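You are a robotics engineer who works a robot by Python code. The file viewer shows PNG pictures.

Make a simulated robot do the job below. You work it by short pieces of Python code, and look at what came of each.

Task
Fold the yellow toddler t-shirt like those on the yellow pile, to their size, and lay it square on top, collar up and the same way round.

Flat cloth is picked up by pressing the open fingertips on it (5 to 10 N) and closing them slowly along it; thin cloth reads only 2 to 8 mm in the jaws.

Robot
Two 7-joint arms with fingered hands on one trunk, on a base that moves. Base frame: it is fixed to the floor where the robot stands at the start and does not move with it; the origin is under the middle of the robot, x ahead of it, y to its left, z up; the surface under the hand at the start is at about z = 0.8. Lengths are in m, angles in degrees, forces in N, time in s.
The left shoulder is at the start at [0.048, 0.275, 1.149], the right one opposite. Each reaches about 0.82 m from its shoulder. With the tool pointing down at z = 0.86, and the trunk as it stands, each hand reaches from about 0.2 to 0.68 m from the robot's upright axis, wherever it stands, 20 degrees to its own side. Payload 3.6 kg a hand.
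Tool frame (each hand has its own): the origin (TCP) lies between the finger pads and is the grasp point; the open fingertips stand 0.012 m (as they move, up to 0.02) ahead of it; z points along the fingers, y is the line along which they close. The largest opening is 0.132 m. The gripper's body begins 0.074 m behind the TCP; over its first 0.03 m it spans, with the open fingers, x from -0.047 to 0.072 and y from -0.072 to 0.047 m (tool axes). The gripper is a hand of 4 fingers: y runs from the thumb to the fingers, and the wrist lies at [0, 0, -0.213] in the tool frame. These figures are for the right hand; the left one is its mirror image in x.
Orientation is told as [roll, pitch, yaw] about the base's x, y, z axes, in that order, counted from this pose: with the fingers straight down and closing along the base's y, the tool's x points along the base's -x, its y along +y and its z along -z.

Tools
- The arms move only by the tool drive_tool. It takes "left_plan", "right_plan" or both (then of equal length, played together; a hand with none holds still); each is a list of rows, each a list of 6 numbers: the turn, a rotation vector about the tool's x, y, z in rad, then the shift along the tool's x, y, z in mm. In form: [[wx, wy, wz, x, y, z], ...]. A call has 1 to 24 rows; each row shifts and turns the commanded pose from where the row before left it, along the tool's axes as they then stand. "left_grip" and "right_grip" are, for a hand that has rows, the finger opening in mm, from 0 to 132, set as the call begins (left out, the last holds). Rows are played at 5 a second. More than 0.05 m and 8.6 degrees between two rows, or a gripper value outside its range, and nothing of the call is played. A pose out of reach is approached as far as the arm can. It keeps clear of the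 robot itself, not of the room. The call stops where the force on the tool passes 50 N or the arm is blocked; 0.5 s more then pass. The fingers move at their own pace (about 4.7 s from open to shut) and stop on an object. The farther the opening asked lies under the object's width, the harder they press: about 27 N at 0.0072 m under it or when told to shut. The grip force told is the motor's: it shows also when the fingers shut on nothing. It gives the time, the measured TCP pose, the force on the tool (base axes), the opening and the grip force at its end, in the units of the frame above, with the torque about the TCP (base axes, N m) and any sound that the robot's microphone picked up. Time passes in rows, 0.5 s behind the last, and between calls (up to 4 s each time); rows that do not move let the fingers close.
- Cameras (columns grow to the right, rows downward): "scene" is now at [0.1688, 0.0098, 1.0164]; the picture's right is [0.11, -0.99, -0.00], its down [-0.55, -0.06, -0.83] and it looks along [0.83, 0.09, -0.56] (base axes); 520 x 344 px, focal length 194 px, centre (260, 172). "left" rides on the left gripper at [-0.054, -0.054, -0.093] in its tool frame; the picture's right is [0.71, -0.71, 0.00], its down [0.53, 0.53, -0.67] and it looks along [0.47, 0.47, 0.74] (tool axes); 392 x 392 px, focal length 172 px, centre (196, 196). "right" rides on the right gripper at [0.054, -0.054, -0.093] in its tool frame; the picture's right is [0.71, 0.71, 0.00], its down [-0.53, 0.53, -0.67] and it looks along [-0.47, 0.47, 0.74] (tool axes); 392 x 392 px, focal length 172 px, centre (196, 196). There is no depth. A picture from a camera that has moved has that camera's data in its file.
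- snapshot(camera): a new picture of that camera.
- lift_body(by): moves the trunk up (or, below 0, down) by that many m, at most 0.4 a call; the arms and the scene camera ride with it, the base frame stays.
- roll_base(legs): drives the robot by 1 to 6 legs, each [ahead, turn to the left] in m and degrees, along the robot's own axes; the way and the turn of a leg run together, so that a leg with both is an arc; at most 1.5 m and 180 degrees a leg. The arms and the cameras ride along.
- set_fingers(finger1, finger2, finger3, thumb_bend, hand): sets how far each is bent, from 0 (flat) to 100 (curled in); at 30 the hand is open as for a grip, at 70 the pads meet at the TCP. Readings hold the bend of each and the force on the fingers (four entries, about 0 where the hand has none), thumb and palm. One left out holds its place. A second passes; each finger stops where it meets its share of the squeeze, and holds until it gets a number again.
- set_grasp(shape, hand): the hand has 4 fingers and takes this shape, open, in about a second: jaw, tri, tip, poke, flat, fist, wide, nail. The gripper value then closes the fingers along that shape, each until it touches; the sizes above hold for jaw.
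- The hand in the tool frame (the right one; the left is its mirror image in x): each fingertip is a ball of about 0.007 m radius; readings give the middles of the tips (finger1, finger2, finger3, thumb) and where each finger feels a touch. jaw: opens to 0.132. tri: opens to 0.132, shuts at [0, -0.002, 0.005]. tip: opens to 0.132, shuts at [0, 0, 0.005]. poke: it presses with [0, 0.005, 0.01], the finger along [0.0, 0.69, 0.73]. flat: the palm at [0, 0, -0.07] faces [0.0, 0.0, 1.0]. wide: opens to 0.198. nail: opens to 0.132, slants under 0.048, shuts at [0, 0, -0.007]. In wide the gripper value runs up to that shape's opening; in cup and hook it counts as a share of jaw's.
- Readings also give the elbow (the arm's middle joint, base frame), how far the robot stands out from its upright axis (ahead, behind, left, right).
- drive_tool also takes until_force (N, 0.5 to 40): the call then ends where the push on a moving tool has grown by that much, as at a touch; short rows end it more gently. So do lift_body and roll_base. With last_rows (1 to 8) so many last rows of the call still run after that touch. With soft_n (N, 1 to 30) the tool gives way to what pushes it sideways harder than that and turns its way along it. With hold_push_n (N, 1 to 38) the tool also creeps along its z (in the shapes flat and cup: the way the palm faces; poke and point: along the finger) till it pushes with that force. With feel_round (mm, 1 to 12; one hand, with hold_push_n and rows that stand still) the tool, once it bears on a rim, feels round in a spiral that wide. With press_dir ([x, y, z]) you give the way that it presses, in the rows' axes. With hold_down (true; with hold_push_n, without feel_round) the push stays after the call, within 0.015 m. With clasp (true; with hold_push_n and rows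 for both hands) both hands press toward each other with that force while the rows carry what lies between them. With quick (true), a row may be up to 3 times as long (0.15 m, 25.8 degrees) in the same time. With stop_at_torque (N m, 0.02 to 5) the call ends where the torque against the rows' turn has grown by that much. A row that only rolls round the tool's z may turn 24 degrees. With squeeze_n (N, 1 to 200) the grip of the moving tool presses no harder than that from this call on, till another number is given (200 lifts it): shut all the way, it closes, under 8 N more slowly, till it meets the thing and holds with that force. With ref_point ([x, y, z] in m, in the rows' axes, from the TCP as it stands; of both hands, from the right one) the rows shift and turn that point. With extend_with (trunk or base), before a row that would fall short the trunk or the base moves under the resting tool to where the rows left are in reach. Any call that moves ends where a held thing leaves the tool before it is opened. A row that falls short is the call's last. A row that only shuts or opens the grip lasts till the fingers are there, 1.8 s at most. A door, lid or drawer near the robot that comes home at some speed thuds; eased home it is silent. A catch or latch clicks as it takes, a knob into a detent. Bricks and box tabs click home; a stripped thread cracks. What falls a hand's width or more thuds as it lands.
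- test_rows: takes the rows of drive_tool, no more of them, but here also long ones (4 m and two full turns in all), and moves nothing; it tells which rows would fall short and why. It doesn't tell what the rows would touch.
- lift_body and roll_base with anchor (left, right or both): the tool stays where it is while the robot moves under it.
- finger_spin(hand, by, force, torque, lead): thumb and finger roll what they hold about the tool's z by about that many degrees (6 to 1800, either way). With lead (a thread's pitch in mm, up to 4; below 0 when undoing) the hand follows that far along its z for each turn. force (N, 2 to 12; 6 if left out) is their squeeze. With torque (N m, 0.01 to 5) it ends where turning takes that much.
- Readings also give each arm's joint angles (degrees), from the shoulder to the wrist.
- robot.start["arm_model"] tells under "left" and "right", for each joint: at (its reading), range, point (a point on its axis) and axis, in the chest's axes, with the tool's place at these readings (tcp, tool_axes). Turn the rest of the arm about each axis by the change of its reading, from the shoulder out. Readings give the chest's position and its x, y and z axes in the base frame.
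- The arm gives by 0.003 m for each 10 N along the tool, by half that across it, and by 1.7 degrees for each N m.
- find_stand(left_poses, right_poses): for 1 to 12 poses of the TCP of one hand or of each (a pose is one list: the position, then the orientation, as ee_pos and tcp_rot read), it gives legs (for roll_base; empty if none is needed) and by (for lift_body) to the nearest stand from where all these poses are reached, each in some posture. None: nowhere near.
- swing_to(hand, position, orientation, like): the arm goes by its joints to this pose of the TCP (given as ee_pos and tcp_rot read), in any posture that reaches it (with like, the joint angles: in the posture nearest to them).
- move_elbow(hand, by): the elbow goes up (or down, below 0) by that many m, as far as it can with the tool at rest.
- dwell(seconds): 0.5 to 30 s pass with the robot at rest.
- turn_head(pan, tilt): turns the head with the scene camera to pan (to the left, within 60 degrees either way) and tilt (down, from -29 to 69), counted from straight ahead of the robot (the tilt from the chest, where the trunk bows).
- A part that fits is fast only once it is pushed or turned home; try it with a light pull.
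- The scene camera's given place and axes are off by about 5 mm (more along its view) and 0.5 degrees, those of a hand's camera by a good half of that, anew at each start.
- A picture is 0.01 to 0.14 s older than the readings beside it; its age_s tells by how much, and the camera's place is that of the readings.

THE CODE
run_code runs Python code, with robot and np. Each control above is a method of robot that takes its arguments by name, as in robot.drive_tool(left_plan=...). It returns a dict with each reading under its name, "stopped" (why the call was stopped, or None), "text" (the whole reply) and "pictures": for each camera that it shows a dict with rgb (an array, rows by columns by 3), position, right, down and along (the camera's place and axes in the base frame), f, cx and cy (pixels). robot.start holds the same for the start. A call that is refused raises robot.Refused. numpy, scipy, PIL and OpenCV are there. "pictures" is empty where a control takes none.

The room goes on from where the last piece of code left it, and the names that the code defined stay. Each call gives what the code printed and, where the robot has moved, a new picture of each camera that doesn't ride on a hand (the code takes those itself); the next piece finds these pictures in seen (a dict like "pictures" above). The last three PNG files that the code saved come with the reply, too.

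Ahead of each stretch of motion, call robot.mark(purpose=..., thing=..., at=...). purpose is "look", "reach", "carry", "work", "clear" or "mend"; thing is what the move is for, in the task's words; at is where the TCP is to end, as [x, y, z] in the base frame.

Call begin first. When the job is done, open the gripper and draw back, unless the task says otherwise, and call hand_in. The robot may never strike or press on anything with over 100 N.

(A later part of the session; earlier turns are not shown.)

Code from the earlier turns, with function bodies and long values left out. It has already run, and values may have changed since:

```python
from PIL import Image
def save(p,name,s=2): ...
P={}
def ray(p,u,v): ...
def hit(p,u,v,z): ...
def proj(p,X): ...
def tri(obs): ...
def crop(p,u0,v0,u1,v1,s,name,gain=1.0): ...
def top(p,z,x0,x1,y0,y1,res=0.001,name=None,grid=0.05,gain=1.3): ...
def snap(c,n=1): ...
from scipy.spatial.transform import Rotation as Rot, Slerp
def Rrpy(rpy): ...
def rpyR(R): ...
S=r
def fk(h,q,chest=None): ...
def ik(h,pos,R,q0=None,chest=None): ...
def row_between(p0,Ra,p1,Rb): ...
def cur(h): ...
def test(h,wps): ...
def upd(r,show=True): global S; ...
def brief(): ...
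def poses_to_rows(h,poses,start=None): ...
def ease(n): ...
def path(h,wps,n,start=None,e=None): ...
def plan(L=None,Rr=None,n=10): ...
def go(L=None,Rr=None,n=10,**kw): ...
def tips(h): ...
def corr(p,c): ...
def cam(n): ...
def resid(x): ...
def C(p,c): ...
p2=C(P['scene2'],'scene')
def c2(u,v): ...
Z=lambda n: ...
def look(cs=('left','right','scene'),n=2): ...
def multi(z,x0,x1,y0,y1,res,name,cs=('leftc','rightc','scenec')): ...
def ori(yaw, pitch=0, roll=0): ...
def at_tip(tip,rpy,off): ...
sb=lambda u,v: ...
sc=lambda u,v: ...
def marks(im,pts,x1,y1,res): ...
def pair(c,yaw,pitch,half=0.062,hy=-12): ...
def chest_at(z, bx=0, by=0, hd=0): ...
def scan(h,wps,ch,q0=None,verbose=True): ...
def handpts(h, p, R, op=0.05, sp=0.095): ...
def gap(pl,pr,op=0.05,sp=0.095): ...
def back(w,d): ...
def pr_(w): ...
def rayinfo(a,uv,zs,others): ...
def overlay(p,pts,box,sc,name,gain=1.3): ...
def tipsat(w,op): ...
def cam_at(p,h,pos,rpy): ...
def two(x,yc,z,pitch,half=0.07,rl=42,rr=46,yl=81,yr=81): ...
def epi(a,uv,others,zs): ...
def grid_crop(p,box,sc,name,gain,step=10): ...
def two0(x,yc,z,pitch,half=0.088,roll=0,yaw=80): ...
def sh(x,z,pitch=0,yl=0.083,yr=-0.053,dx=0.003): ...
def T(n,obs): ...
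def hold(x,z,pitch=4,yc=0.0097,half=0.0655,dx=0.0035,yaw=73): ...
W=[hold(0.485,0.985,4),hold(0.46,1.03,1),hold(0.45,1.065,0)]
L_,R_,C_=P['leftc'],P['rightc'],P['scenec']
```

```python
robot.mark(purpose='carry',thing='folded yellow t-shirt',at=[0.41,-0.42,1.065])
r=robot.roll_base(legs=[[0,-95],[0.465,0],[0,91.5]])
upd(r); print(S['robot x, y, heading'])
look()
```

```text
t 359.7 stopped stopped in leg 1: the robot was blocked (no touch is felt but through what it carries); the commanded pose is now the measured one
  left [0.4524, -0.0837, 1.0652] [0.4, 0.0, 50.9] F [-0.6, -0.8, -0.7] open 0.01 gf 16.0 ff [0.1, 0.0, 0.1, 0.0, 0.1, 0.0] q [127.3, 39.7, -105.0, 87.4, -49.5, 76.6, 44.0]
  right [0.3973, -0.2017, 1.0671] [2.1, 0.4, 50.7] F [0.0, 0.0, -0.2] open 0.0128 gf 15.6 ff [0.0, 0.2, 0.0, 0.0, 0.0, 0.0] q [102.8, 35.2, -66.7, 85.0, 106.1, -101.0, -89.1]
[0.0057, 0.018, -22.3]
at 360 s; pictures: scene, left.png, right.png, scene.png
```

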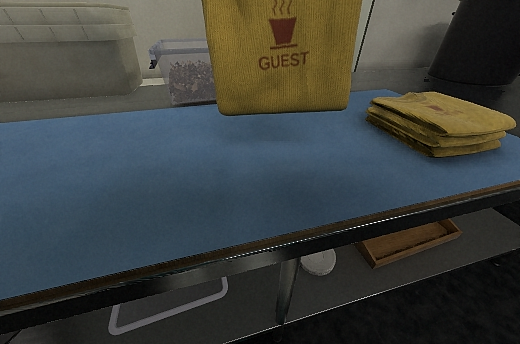

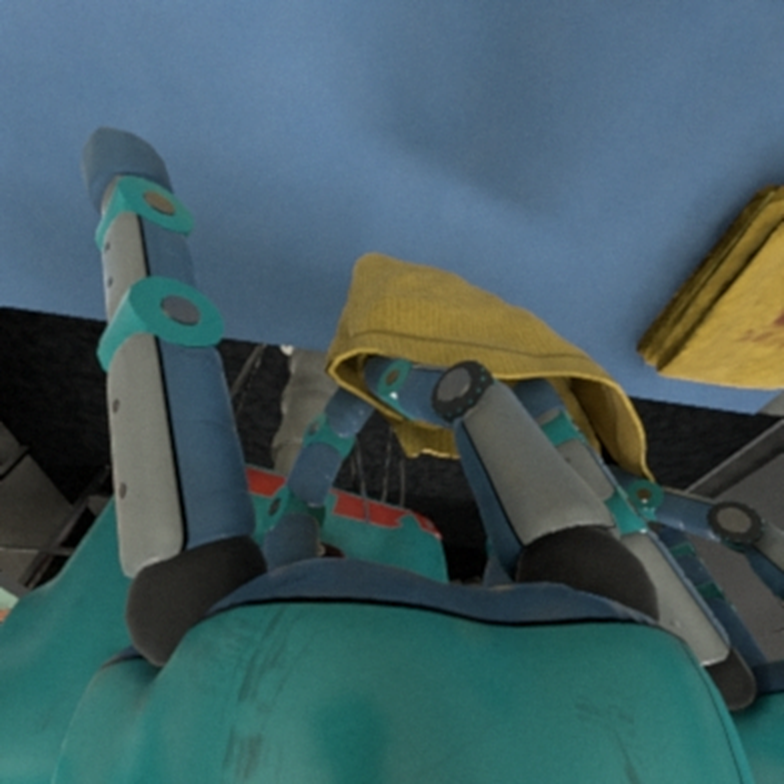

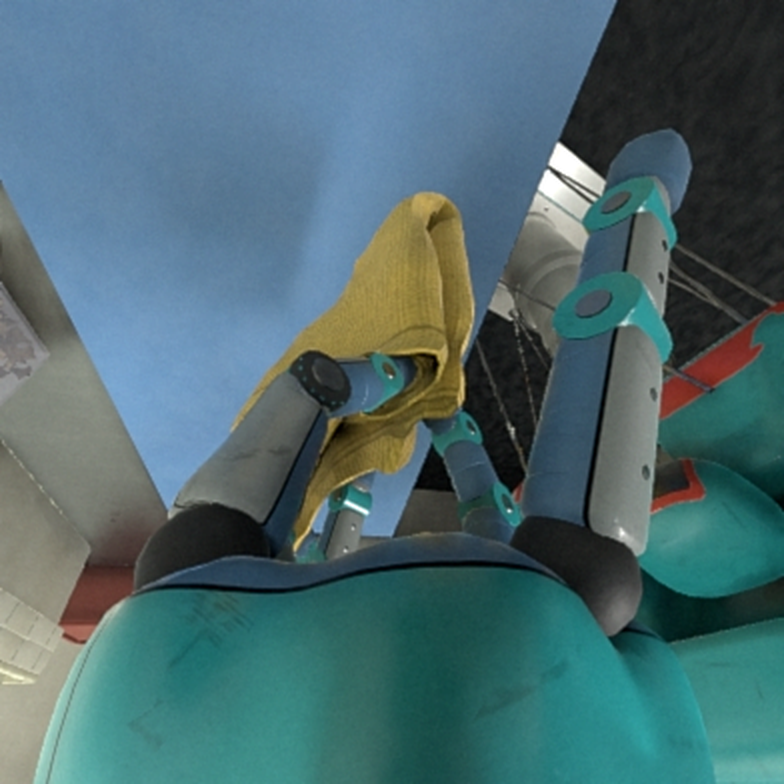

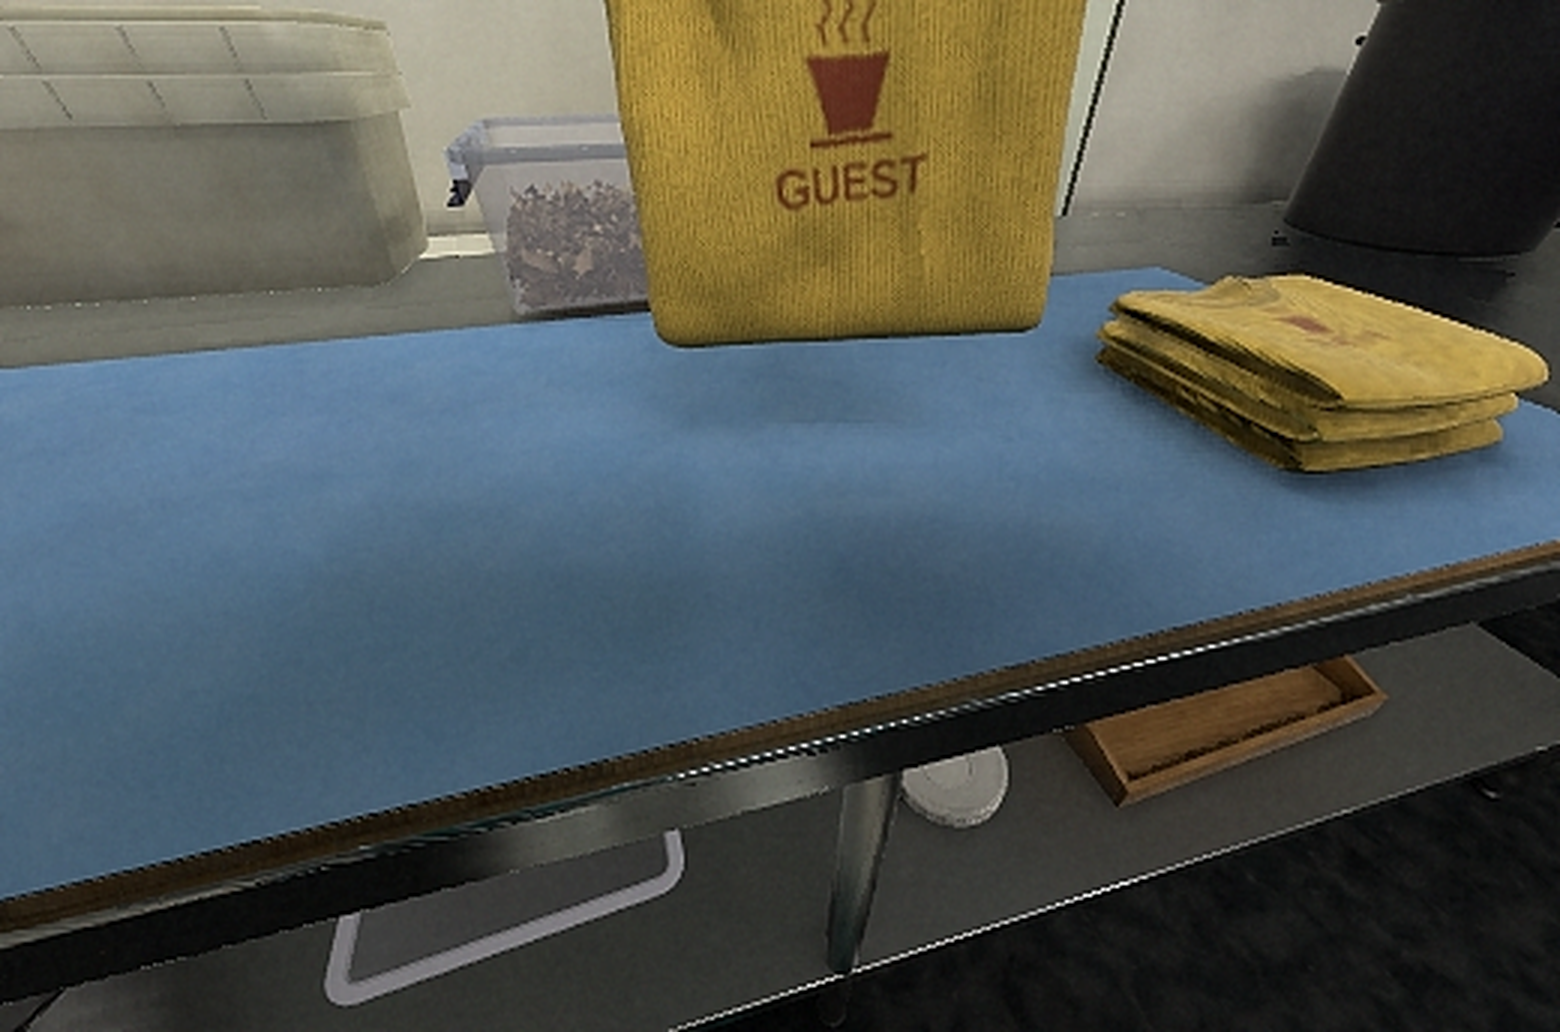

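```python
print(S['text'][:900]); print(S['stands out'],S['chest position'])
print({k:(v if not isinstance(v,(dict,np.ndarray)) else '...') for k,v in robot.start.items() if k not in ('text',)})
print(robot.start.get('text','')[:1500])
crop(P['rightc'],220,40,392,290,5,'c3.png',2.4)
crop(P['leftc'],100,150,270,310,5,'c2.png',2.6)
```

```text
clock: 359.7
left_ee_pos: [0.4524, -0.0837, 1.0652]
left_tcp_rot: [0.4, 0.0, 50.9]
left_force: [-0.6, -0.8, -0.7]
left_moment: [0.09, -0.08, 0.0]
left_opening: 0.01
left_grasp_force: 16.0
left_shape: tip
left_bend: [18.0, 65.0, 27.0, 70.0]
left_finger forces: [0.1, 0.0, 0.1, 0.0, 0.1, 0.0]
left_fingertips: [[-0.0831, 0.0001, 0.0011], [0.0, 0.0159, 0.0031], [0.0758, -0.0007, 0.0044], [0.0004, 0.0028, 0.0027]]
left_joint angles: [127.3, 39.7, -105.0, 87.4, -49.5, 76.6, 44.0]
left_elbow: [0.3971, 0.1949, 1.3298]
right_ee_pos: [0.3973, -0.2017, 1.0671]
right_tcp_rot: [2.1, 0.4, 50.7]
right_force: [0.0, 0.0, -0.2]
right_moment: [0.01, 0.0, 0.0]
right_opening: 0.0128
right_grasp_force: 15.6
right_shape: tip
right_bend: [19.0, 63.0, 28.0, 70.0]
right_finger forces: [0.0, 0.2, 0.0, 0.0, 0.0, 0.0]
right_fingertips: [[0.0833, -0.0002, 0.0006], [0.0005, 0.02, 0.0036], [-0.0757, 0.0001, 0.0047], [0.
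[0.55, 0.26, 0.38, 0.38] [0.0138, 0.0173, 1.114]
{'stopped': None, 'clock': 0.0, 'left_ee_pos': [0.3857, 0.2429, 1.0963], 'left_tcp_rot': [0.1, 0.6, -0.1], 'left_force': [0.0, 0.0, 0.0], 'left_moment': [0.0, 0.0, 0.0], 'left_opening': 0.132, 'left_grasp_force': 0.1, 'left_shape': 'jaw', 'left_bend': [30.0, 30.0, 30.0, 30.0], 'left_finger forces': [0.0, 0.0, 0.0, 0.1, 0.1, 0.1], 'left_fingertips': [[-0.0728, 0.0001, 0.0051], [0.0002, 0.0729, 0.0054], [0.073, 0.0003, 0.0049], [-0.0002, -0.0729, 0.0042]], 'left_joint angles': [102.5, 72.6, -70.8, 113.8, -64.1, 97.3, -24.5], 'left_elbow': [0.2451, 0.49, 1.2631], 'right_ee_pos': [0.3472, -0.0844, 1.1259], 'right_tcp_rot': [0.2, 0.2, -0.5], 'right_force': [0.0, 0.0, 0.0], 'right_moment': [0.0, 0.0, 0.0], 'right_opening': 0.132, 'right_grasp_force': 0.0, 'right_shape': 'jaw', 'right_bend': [30.0, 30.0, 30.0, 30.0], 'right_finger forces': [0.0, 0.0, 0.0, 0.1, 0.0, 0.1], 'right_fingertips': [[0.0723, 0.0004, 0.0049], [-0.0001, 0.0721, 0.0047], [-0.0719, -0.0003, 0.0047], [-0.0006, -0.0738, 0.0054]], 'right_joint angles': [110.8, 47.1, -66.1, 107.8, 118.8, -97.5, -0.9], 'right_elbow': [0.3142, -0.368, 1.2881], 'trunk travel left (down, up)': [-0.403, 0.273], 'robot x, y, heading': [0.0007, 0.0013, 0.0], 'stands out': [0.47, 0.25, 0.56, 0.43], 'chest position': [0.0086, -0.0, 1.1258], 'chest axes': [[0.9993, 0.0, -0.0377], [0.0, 1.0, 0.0], [0.0377, 0.0, 0.9993]], 'head pan, tilt': [6.1, 33.7], 'pictures': '...', 'arm_model': '...'}
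clock: 0.0
left_ee_pos: [0.3857, 0.2429, 1.0963]
left_tcp_rot: [0.1, 0.6, -0.1]
left_force: [0.0, 0.0, 0.0]
left_moment: [0.0, 0.0, 0.0]
left_opening: 0.132
left_grasp_force: 0.1
left_shape: jaw
left_bend: [30.0, 30.0, 30.0, 30.0]
left_finger forces: [0.0, 0.0, 0.0, 0.1, 0.1, 0.1]
left_fingertips: [[-0.0728, 0.0001, 0.0051], [0.0002, 0.0729, 0.0054], [0.073, 0.0003, 0.0049], [-0.0002, -0.0729, 0.0042]]
left_joint angles: [102.5, 72.6, -70.8, 113.8, -64.1, 97.3, -24.5]
left_elbow: [0.2451, 0.49, 1.2631]
right_ee_pos: [0.3472, -0.0844, 1.1259]
right_tcp_rot: [0.2, 0.2, -0.5]
right_force: [0.0, 0.0, 0.0]
right_moment: [0.0, 0.0, 0.0]
right_opening: 0.132
right_grasp_force: 0.0
right_shape: jaw
right_bend: [30.0, 30.0, 30.0, 30.0]
right_finger forces: [0.0, 0.0, 0.0, 0.1, 0.0, 0.1]
right_fingertips: [[0.0723, 0.0004, 0.0049], [-0.0001, 0.0721, 0.0047], [-0.0719, -0.0003, 0.0047], [-0.0006, -0.0738, 0.0054]]
right_joint angles: [110.8, 47.1, -66.1, 107.8, 118.8, -97.5, -0.9]
right_elbow: [0.3142, -0.368, 1.2881]
trunk travel left (down, up): [-0.403, 0.273]
robot x, y, heading: [0.0007, 0.0013, 0.0]
stands out: [0.47, 0.25, 0.56, 0.43]
chest position: [0.0086, -0.0, 1.1258]
chest axes: [[0.9993, 0.0, -0.0377], [0.0, 1.0, 0.0], [0.0377, 0.0, 0.9993]]
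head pan, tilt: [6.1, 33.7]
at 360 s; pictures: c3.png, c2.png
```

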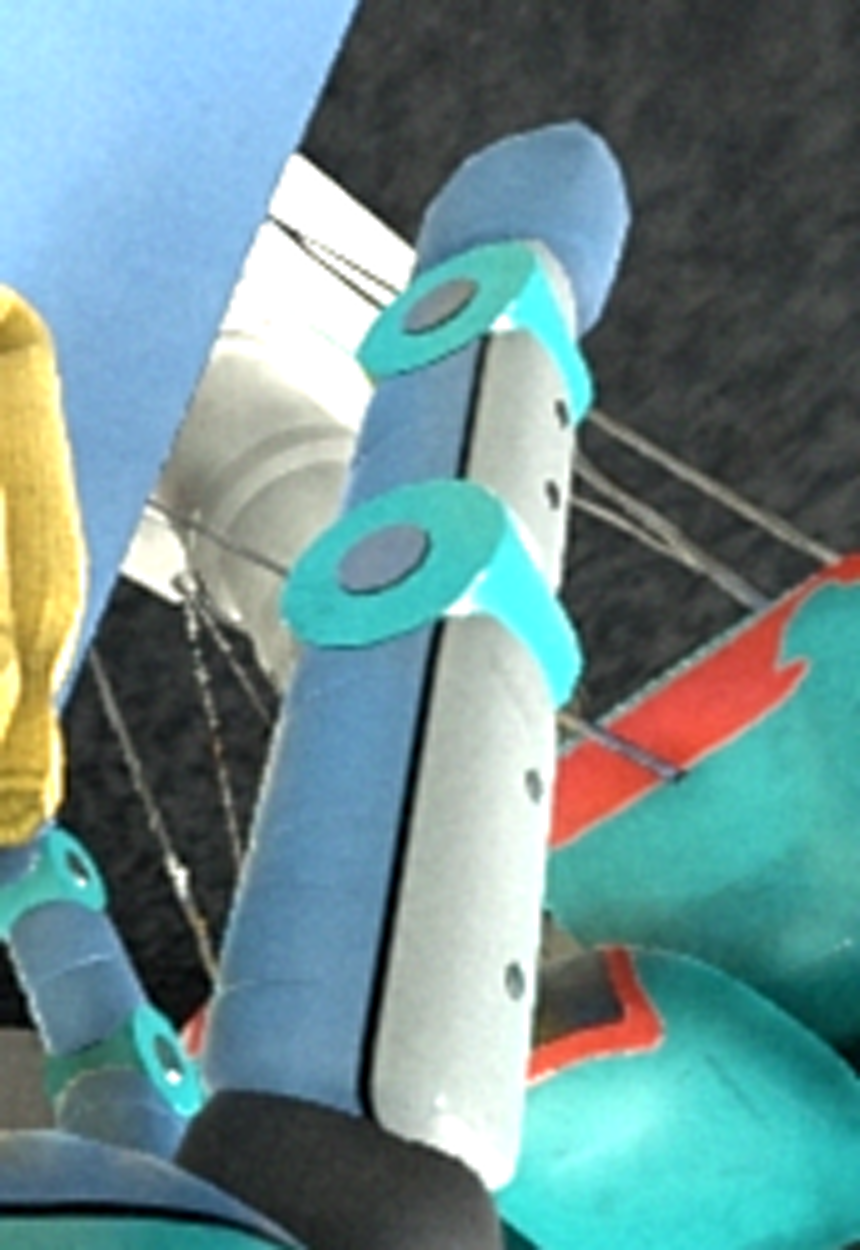

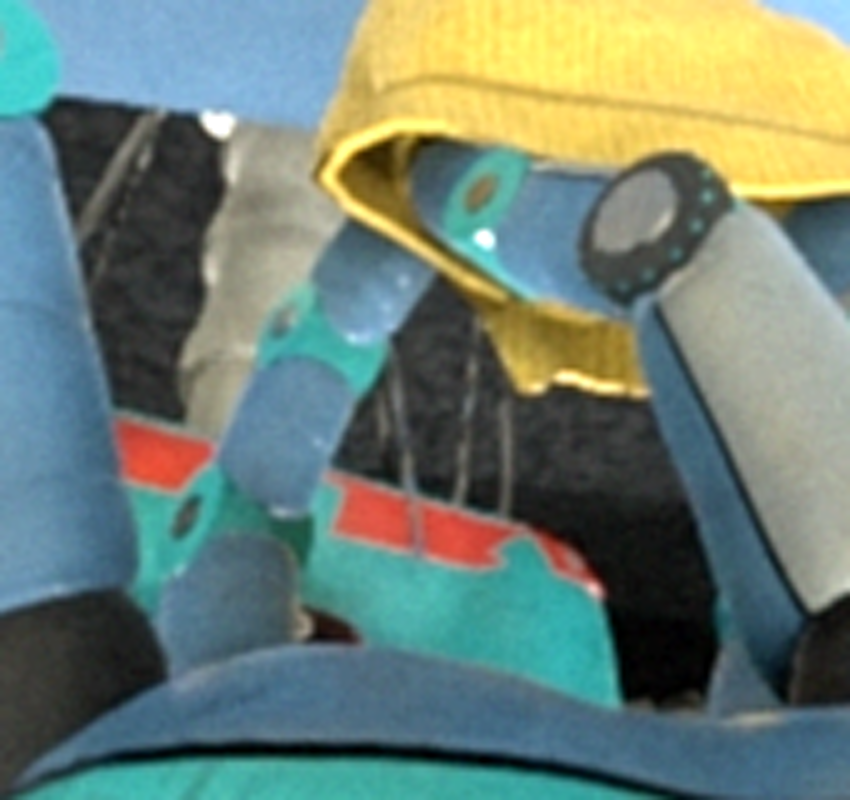

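```python
L_,R_,C_=P['leftc'],P['rightc'],P['scenec']
bx,by,hd=S['robot x, y, heading']
Rb=Rot.from_euler('z',hd,degrees=True).as_matrix()
rel=lambda w: np.round(Rb.T@(w-np.array([bx,by,0])),3)
for z in (0.15,0.25,0.35):
    print(z,[rel(hit(R_,u,v,z)) for u,v in ((279,70.4),(303,90),(244,155),(256,160))])
for z in (0.75,0.8,0.85,0.9):
    print(z,rel(hit(L_,218,262,z)),rel(hit(L_,124,233,z)),rel(hit(R_,258,244,z)),rel(hit(R_,390,151,z)))
print([np.round(hit(C_,u/3,v/3,0.2),3) for u,v in ((670,1028),(1100,895),(1555,750))])
```

```text
0.15 [array([ 0.047, -0.223,  0.15 ]), array([-0.128, -0.224,  0.15 ]), array([-0.1  ,  0.216,  0.15 ]), array([-0.197,  0.208,  0.15 ])]
0.25 [array([ 0.09 , -0.214,  0.25 ]), array([-0.067, -0.214,  0.25 ]), array([-0.042,  0.183,  0.25 ]), array([-0.13 ,  0.175,  0.25 ])]
0.35 [array([ 0.133, -0.204,  0.35 ]), array([-0.007, -0.204,  0.35 ]), array([0.016, 0.149, 0.35 ]), array([-0.063,  0.142,  0.35 ])]
0.75 [-0.136 -0.362  0.75 ] [-0.117  0.094  0.75 ] [-0.101  0.337  0.75 ] [-0.101 -0.182  0.75 ]
0.8 [-0.056 -0.304  0.8  ] [-0.039  0.096  0.8  ] [-0.03   0.281  0.8  ] [-0.03  -0.175  0.8  ]
0.85 [ 0.025 -0.246  0.85 ] [0.039 0.098 0.85 ] [0.041 0.225 0.85 ] [ 0.041 -0.168  0.85 ]
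0.9 [ 0.105 -0.187  0.9  ] [0.117 0.1   0.9  ] [0.112 0.169 0.9  ] [ 0.112 -0.16   0.9  ]
[array([0.328, 0.035, 0.2  ]), array([ 0.286, -0.485,  0.2  ]), array([ 0.228, -1.257,  0.2  ])]
at 360 s; pictures: none, as the robot has not moved
```

```python
robot.mark(purpose='mend',thing='folded yellow t-shirt (back the base off the table)',at=[0.323,-0.03,1.065])
upd(robot.roll_base(legs=[[-0.14,0]])); print(S['robot x, y, heading'])
if S['stopped'] is None:
    robot.mark(purpose='carry',thing='folded yellow t-shirt',at=[0.41,-0.42,1.065])
    bx,by,hd=S['robot x, y, heading']
    upd(robot.roll_base(legs=[[0,-93.5-hd],[by+0.449,0],[0,90]])); print(S['robot x, y, heading'])
look()
```

```text
t 361.7 stopped None
  left [0.3235, -0.0327, 1.0651] [0.5, 0.0, 50.8] F [-0.3, 0.0, -0.4] open 0.01 gf 15.8 ff [0.0, 0.0, 0.0, 0.0, 0.0, 0.1] q [127.3, 39.7, -105.0, 87.4, -49.4, 76.6, 44.0]
  right [0.2681, -0.1511, 1.067] [2.1, 0.4, 50.6] F [0.0, 0.5, -0.4] open 0.0128 gf 15.7 ff [0.1, 0.0, 0.0, 0.0, 0.0, 0.0] q [102.8, 35.2, -66.7, 85.0, 106.1, -101.0, -89.1]
[-0.1296, 0.0695, -22.4]
t 372.6 stopped None
  left [0.2961, -0.4277, 1.0653] [0.4, 0.0, 71.6] F [-0.4, -0.1, -0.9] open 0.0092 gf 16.4 ff [0.0, 0.0, 0.0, 0.0, 0.0, 0.0] q [127.3, 39.9, -104.9, 87.6, -49.6, 76.7, 44.0]
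  right [0.286, -0.5577, 1.0667] [2.1, 0.5, 71.3] F [-0.1, -0.1, -0.1] open 0.0124 gf 16.4 ff [0.1, 0.1, 0.0, 0.0, 0.1, 0.0] q [102.8, 34.9, -66.6, 84.8, 106.1, -101.1, -88.8]
[-0.1602, -0.4877, -1.5]
at 374 s; pictures: scene, left.png, right.png, scene.png
```

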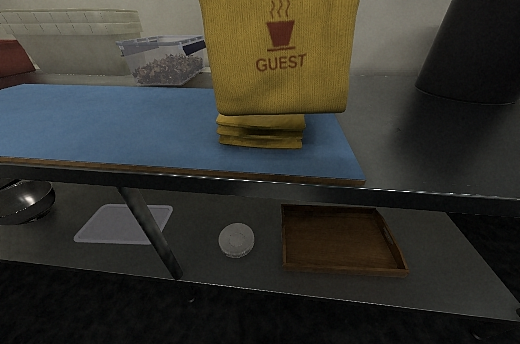

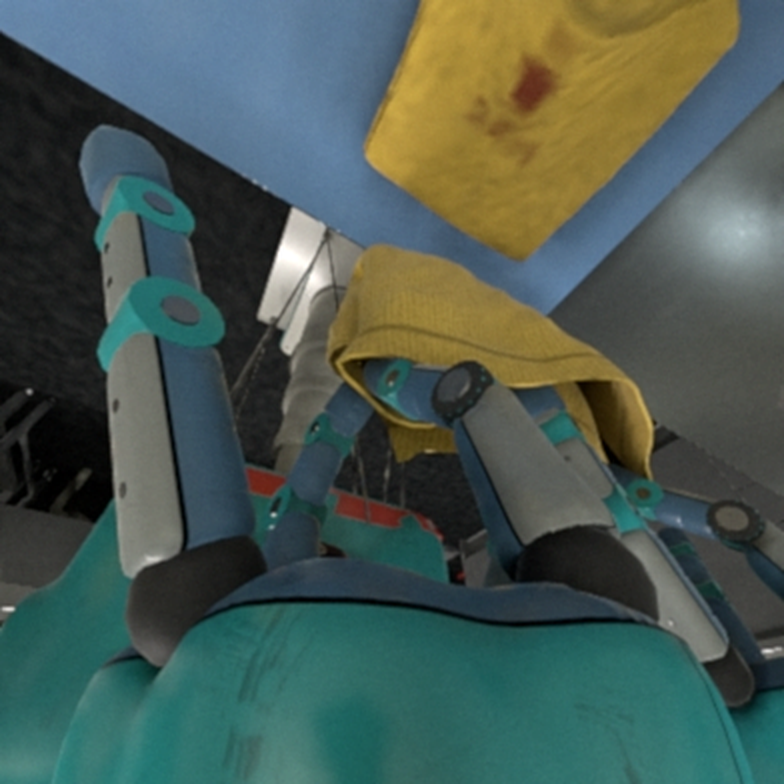

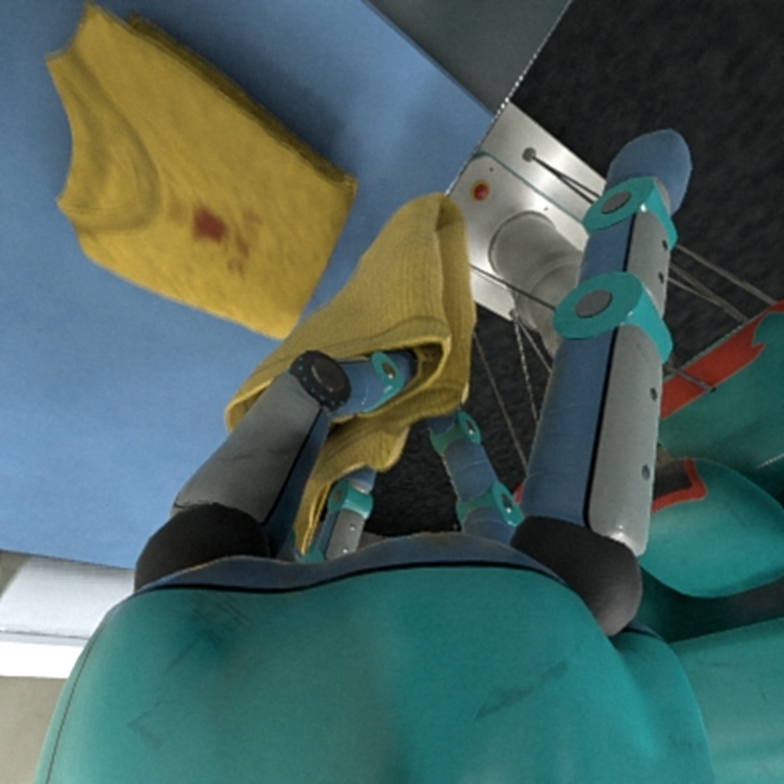

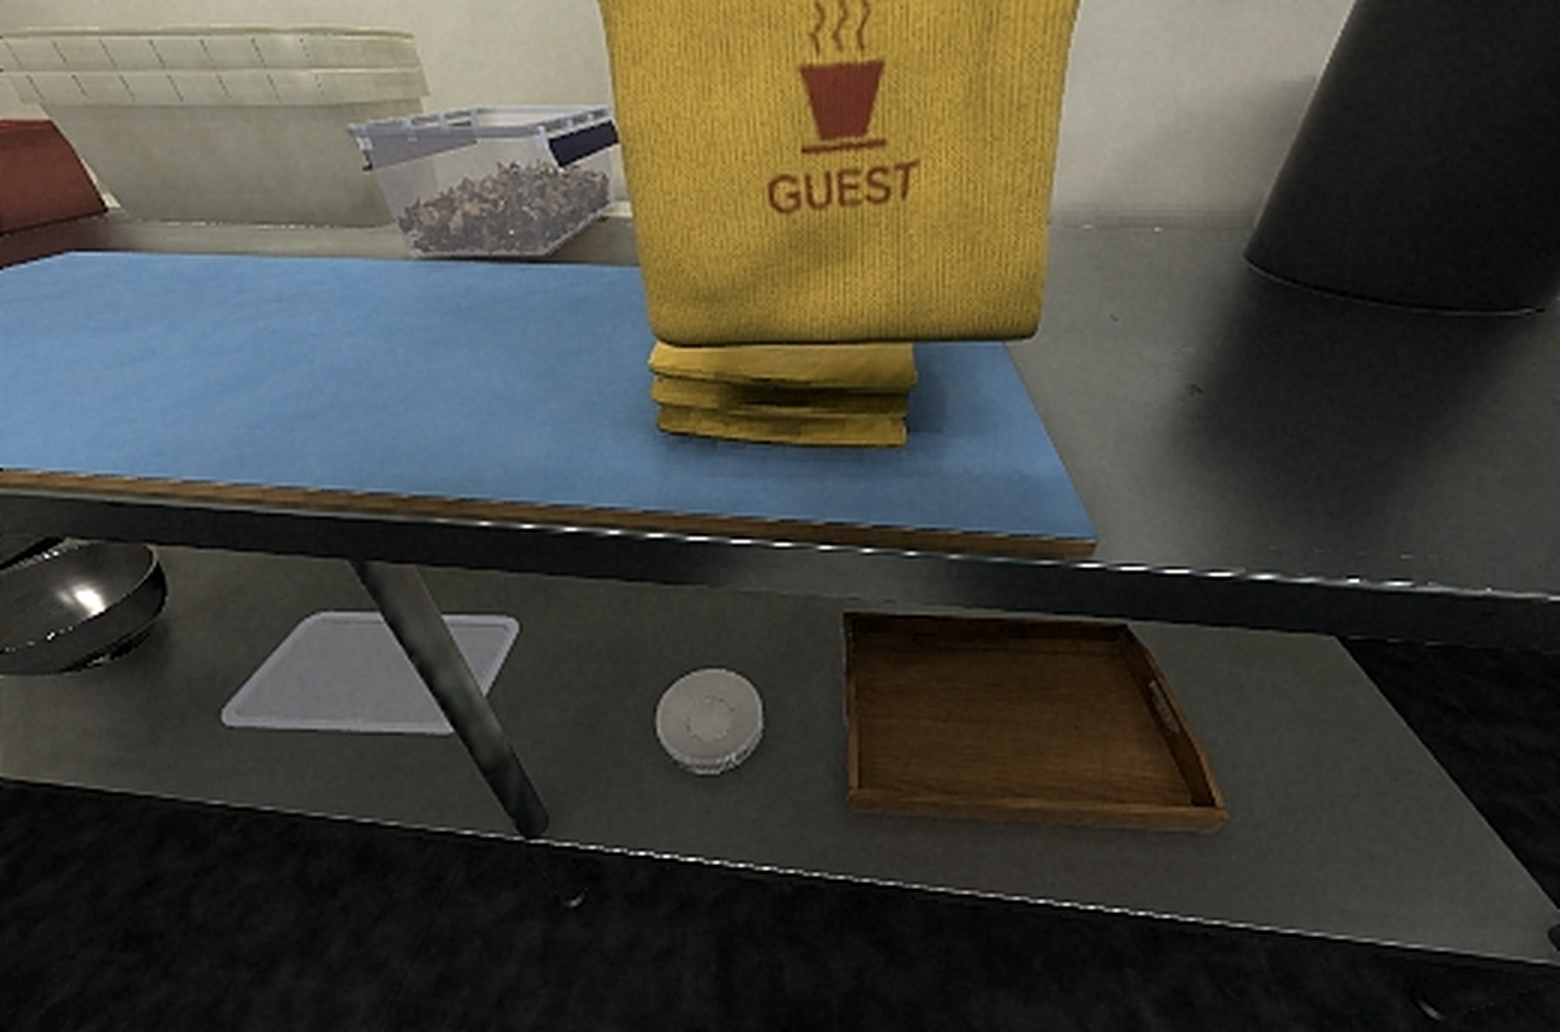

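```python
look(n=4)
L_,R_,C_=P['leftc'],P['rightc'],P['scenec']
PL0,PR0,PC0=L_,R_,C_
a=top(L_,0.865,0.26,0.56,-0.63,-0.35,0.0005,None,grid=0.02)
b=top(R_,0.865,0.26,0.56,-0.63,-0.35,0.0005,None,grid=0.02)
Image.fromarray(np.hstack([a,b])).save('t1.png')
grid_crop(R_,(10,0,190,180),5,'c1.png',1.5)
grid_crop(L_,(175,0,385,140),5,'c2.png',1.5)
print([np.round(hit(C_,u/3,v/3,0.2),3) for u,v in ((0,777),(800,873),(1555,965))])
print([np.round(hit(C_,u/3,v/3,0.81),3) for u,v in ((0,470),(600,507),(1093,539))])
T('print',[(L_,533/2,83/2),(R_,208/2,225/2)])
T('nearL',[(L_,366/2,155/2),(R_,285/2,339/2),(C_,650/3,365/3)])
T('nearR',[(L_,522/2,260/2),(R_,352/2,192/2),(C_,916/3,378/3)])
T('botL',[(L_,372/2,246/2),(C_,658/3,338/3)])
T('botR',[(R_,443/2,196/2),(C_,1033/3,332/3)])
```

```text
[array([0.37 , 0.649, 0.2  ]), array([ 0.291, -0.498,  0.2  ]), array([ 0.232, -1.348,  0.2  ])]
[array([ 0.27 , -0.001,  0.81 ]), array([ 0.247, -0.377,  0.81 ]), array([ 0.23 , -0.638,  0.81 ])]
print [ 0.405 -0.479  0.851] [array([ 1.7, -2.1]), array([1.6, 0.9])]
nearL [ 0.319 -0.397  0.86 ] [array([ 1.3, -0.5]), array([-0.2,  1.7]), array([0.8, 1.1])]
nearR [ 0.31  -0.552  0.857] [array([2.5, 0.8]), array([-1. ,  2.6]), array([-0.2,  1.7])]
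botL [ 0.274 -0.419  0.896] [array([-2.4, -0.5]), array([ 2.4, -0.2])]
botR [ 0.258 -0.592  0.907] [array([-0.7,  0.6]), array([0.8, 0.1])]
at 374 s; pictures: t1.png, c1.png, c2.png
```

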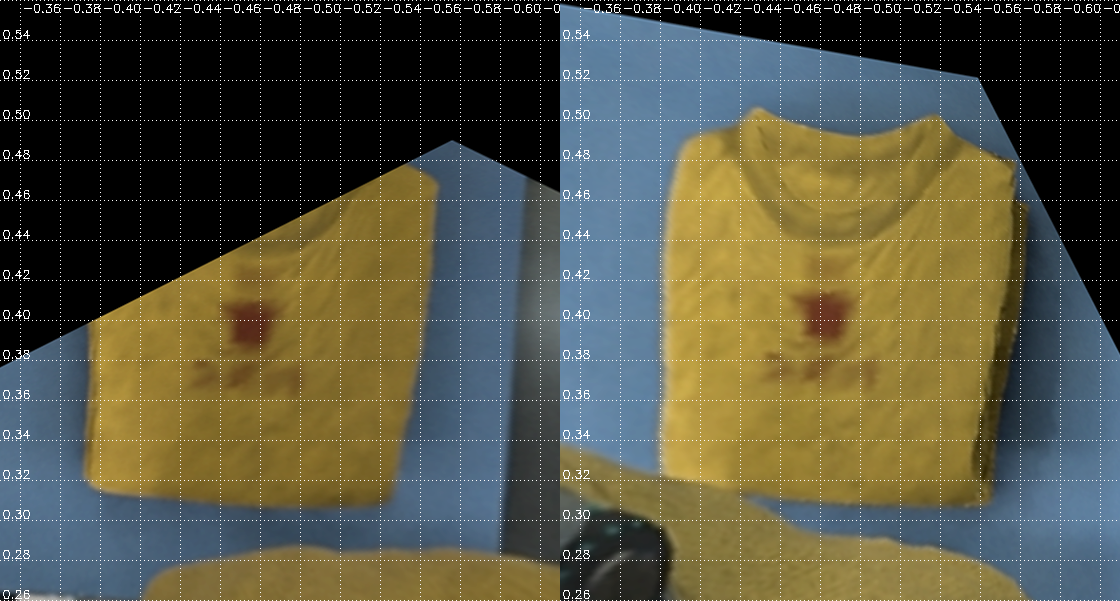

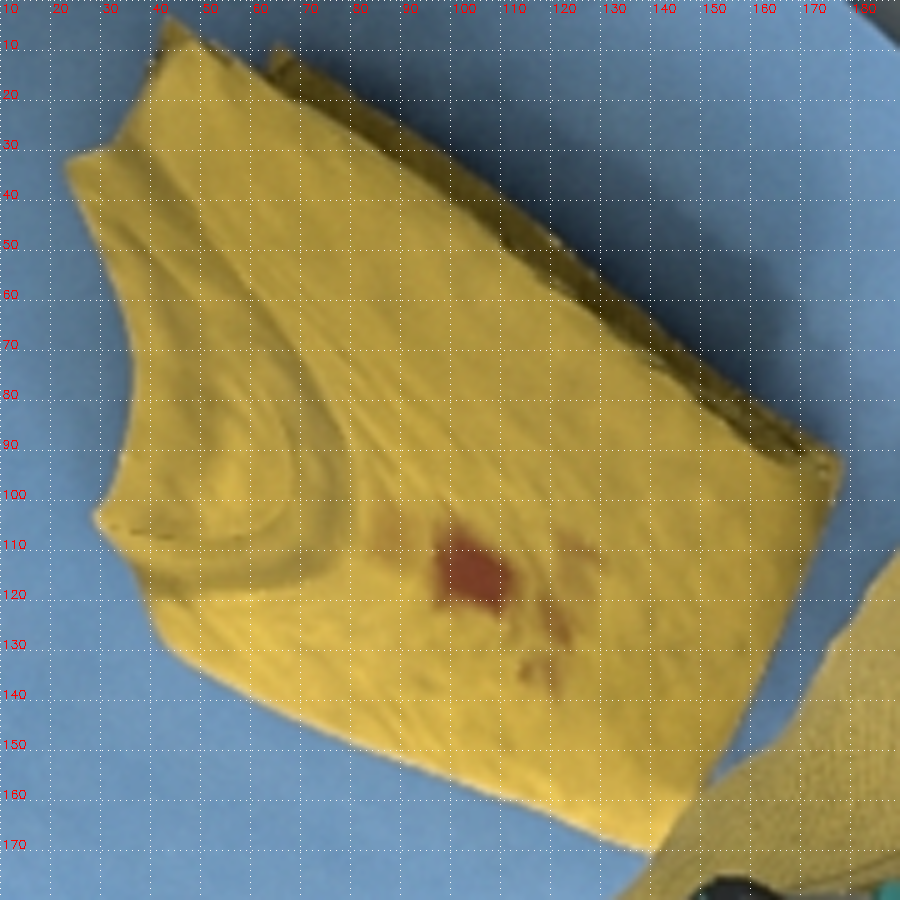

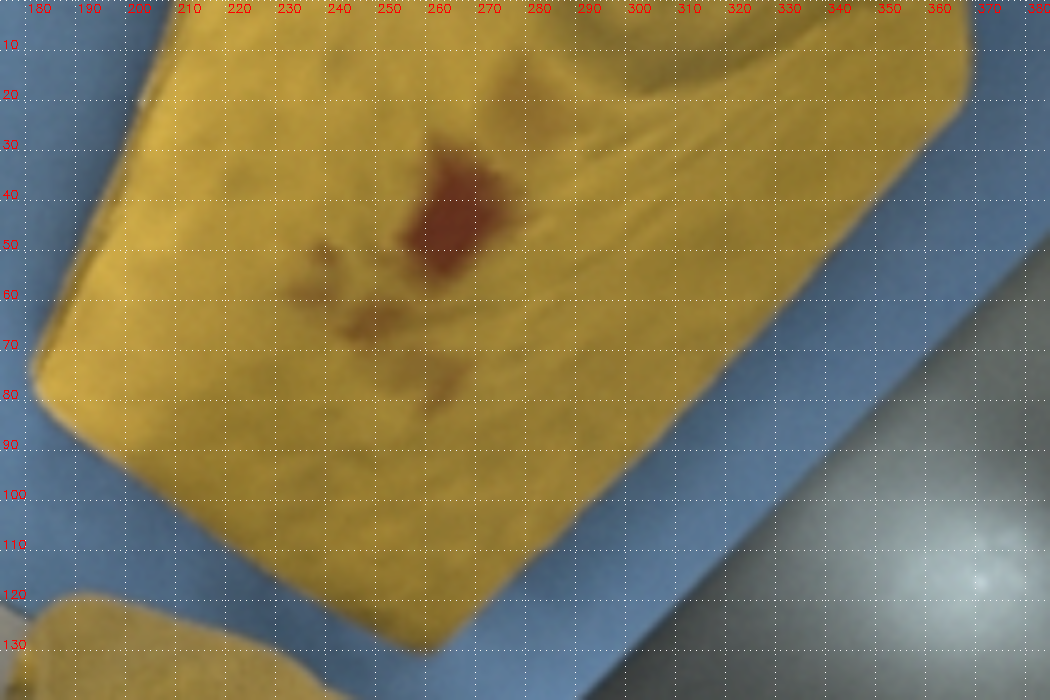

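```python
ch=chest_at(1.114,-0.045,-0.492,-3.5)
for h in ('left','right'):
    scan(h,[list(S[h+'_ee_pos'])+list(S[h+'_tcp_rot'])],ch)
robot.mark(purpose='carry',thing='folded yellow t-shirt',at=[0.296,-0.428,1.065])
upd(robot.roll_base(legs=[[0.115,-1.5]],anchor='both')); print(S['robot x, y, heading'])
look()
```

```text
[ 0.296 -0.428  1.065] e 0.0 [ 136.   49. -104.  115.  -48.   68.   62.] elbow [ 0.23 -0.16  1.37]
   [ 0.286 -0.558  1.067] e 0.0 [104.  38. -64. 108. 112. -97. -69.] elbow [ 0.28 -0.84  1.23]
t 377.6 stopped None
  left [0.2951, -0.4271, 1.0655] [0.4, 0.1, 71.5] F [-0.3, -0.6, -0.5] open 0.0092 gf 15.6 ff [0.0, 0.1, 0.0, 0.1, 0.0, 0.0] q [136.1, 48.7, -103.9, 114.8, -48.0, 68.4, 61.3]
  right [0.2852, -0.5576, 1.0667] [2.0, 0.6, 71.3] F [0.1, 0.1, -0.3] open 0.0124 gf 16.0 ff [0.1, 0.1, 0.1, 0.1, 0.0, 0.0] q [103.8, 37.8, -62.9, 108.8, 112.2, -97.6, -68.2]
[-0.0432, -0.4883, -2.9]
at 378 s; pictures: scene, left.png, right.png, scene.png
```

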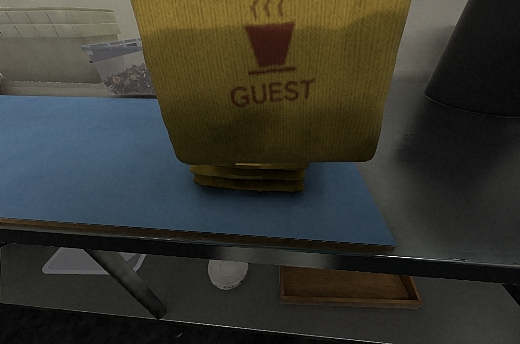

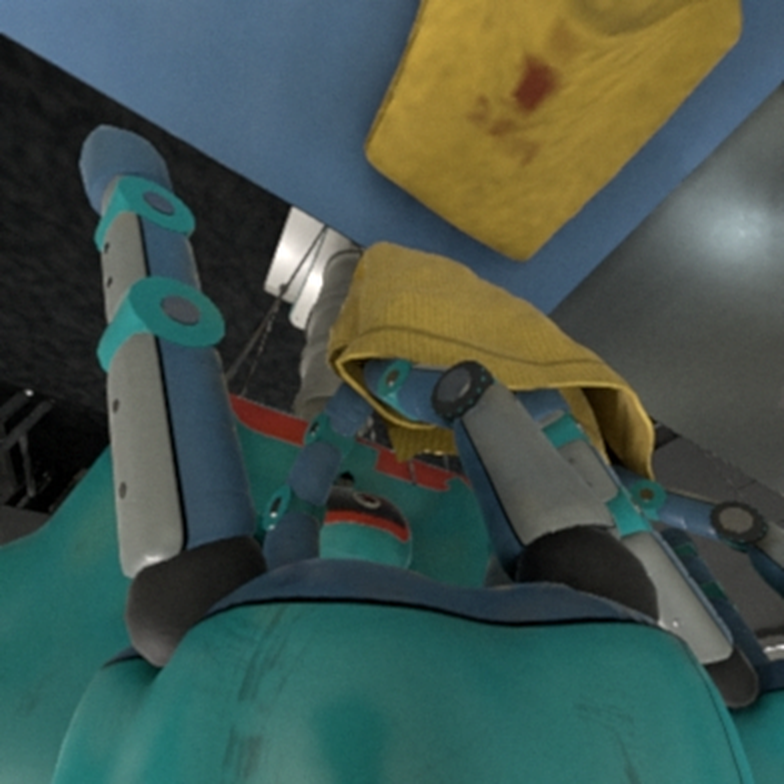

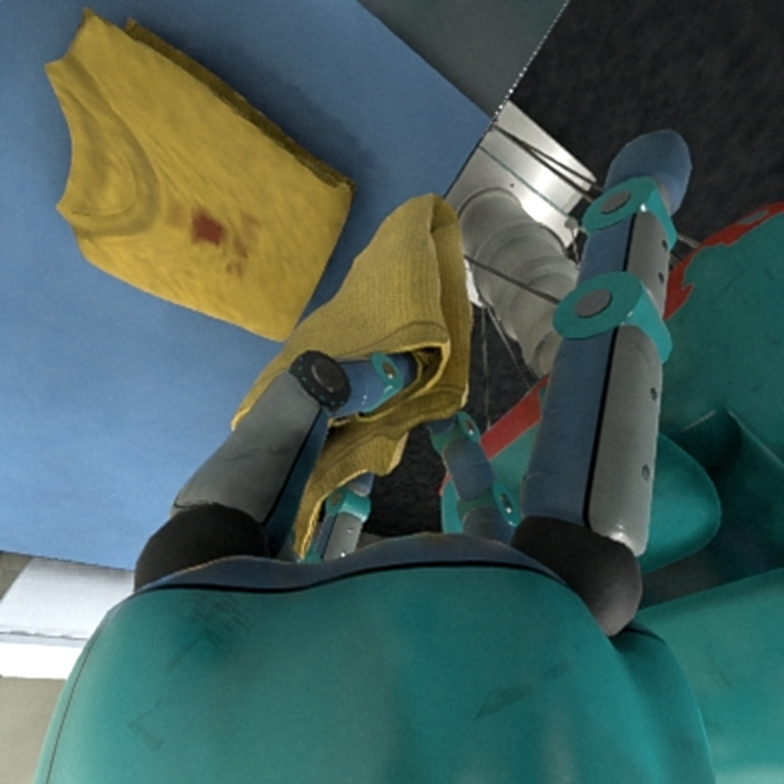

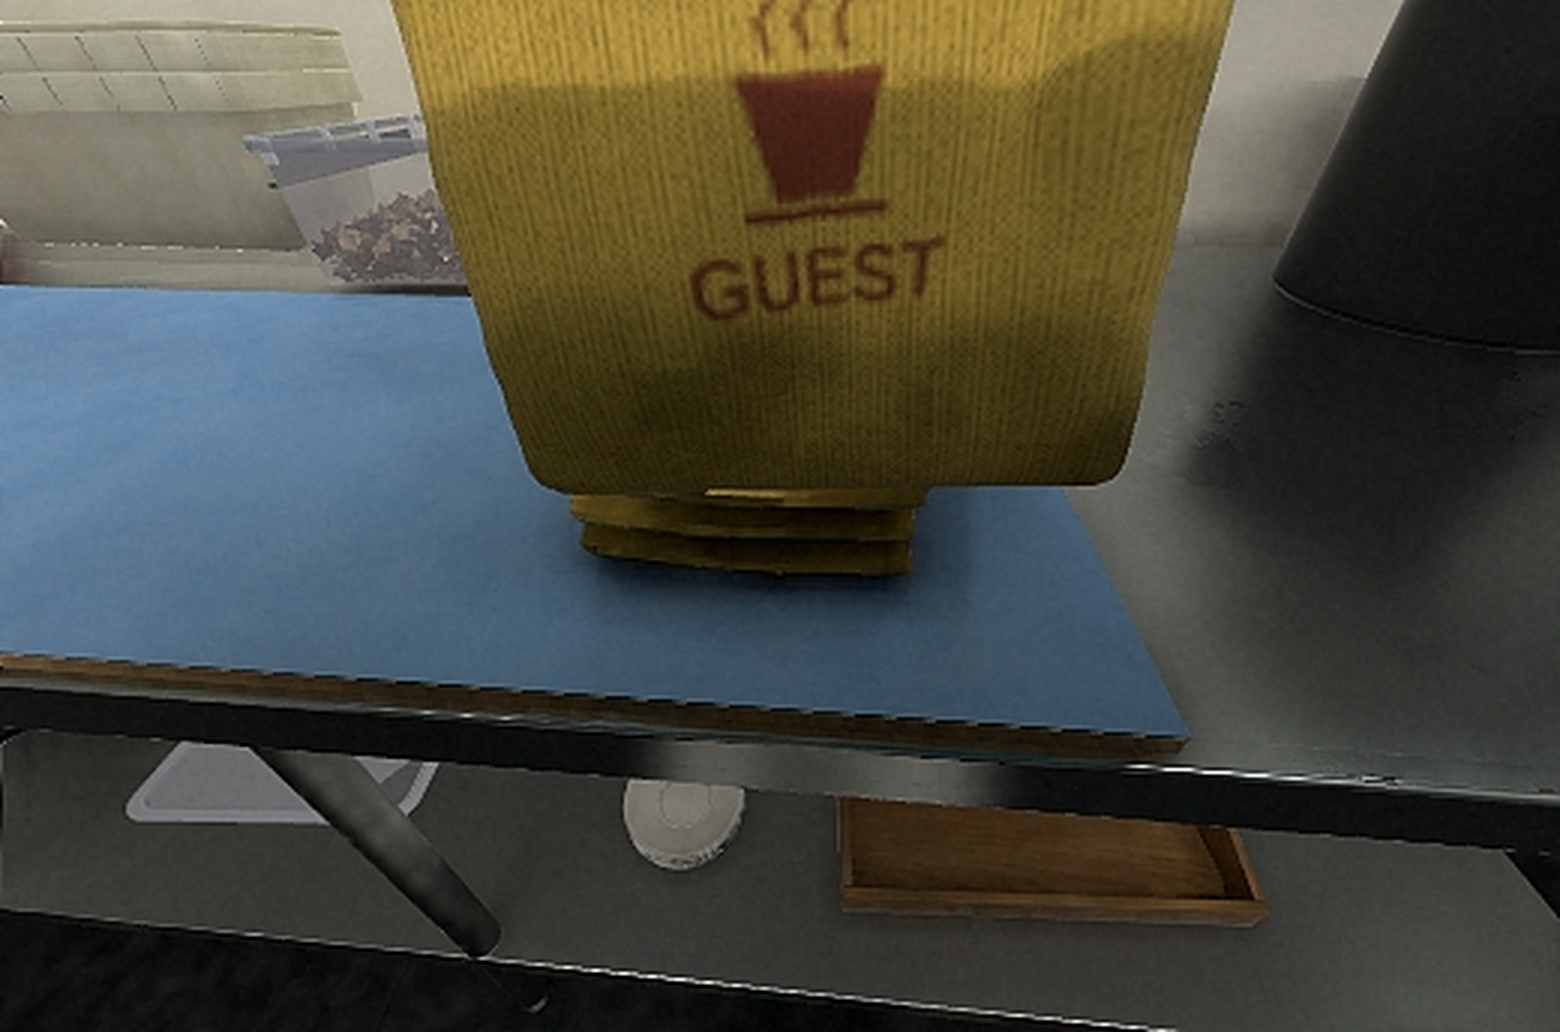

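```python
PY=-3.3; N0=np.array([0.312,-0.476])
eu=np.array([np.cos(np.radians(PY)),np.sin(np.radians(PY))]); ev=np.array([-eu[1],eu[0]])
def pf(w): w=np.array(w); return np.round([(w[:2]-N0)@eu,(w[:2]-N0)@ev,w[2]],3)
def on(u,z,pitch=0,v=0.003,half=0.0655,du=0.0,dz=0.0,yaw=75,dp=2):
    out=[]
    for s in (1,-1):
        xy=N0+eu*(u+s*du/2)+ev*(v+s*half)
        R=Rot.from_euler('z',PY,degrees=True).as_matrix()@Rrpy(ori(yaw,pitch+(dp if s<0 else 0)))
        out.append(list(xy)+[z+s*dz/2]+list(rpyR(R)))
    return out
print(pf(S['left_ee_pos']),pf(S['right_ee_pos']))
W=[on(0.012,1.055,0,dz=0.004,du=-0.001),on(0.03,1.038,0,dz=0.006,du=-0.002)]
print(gap(pr_(W[-1][0]),pr_(W[-1][1]),0.01,0.078))
go([w[0] for w in W],[w[1] for w in W],n=8)
look()
```

```text
[-0.02   0.048  1.066] [-0.022 -0.083  1.067]
0.02009864522993906
t 380.1 stopped None
  left [0.3452, -0.4092, 1.0413] [0.0, 0.1, 71.5] F [-0.2, -0.6, -0.3] open 0.0092 gf 16.3 ff [0.0, 0.1, 0.0, 0.0, 0.0, 0.0] q [130.4, 49.1, -106.6, 109.4, -52.7, 68.4, 55.3]
  right [0.3386, -0.5405, 1.0351] [2.1, 0.7, 71.7] F [0.0, 0.2, -0.2] open 0.0124 gf 15.9 ff [0.0, 0.0, 0.0, 0.0, 0.0, 0.0] q [100.9, 32.7, -66.6, 97.6, 105.6, -97.1, -77.2]
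at 381 s; pictures: scene, left.png, right.png, scene.png
```

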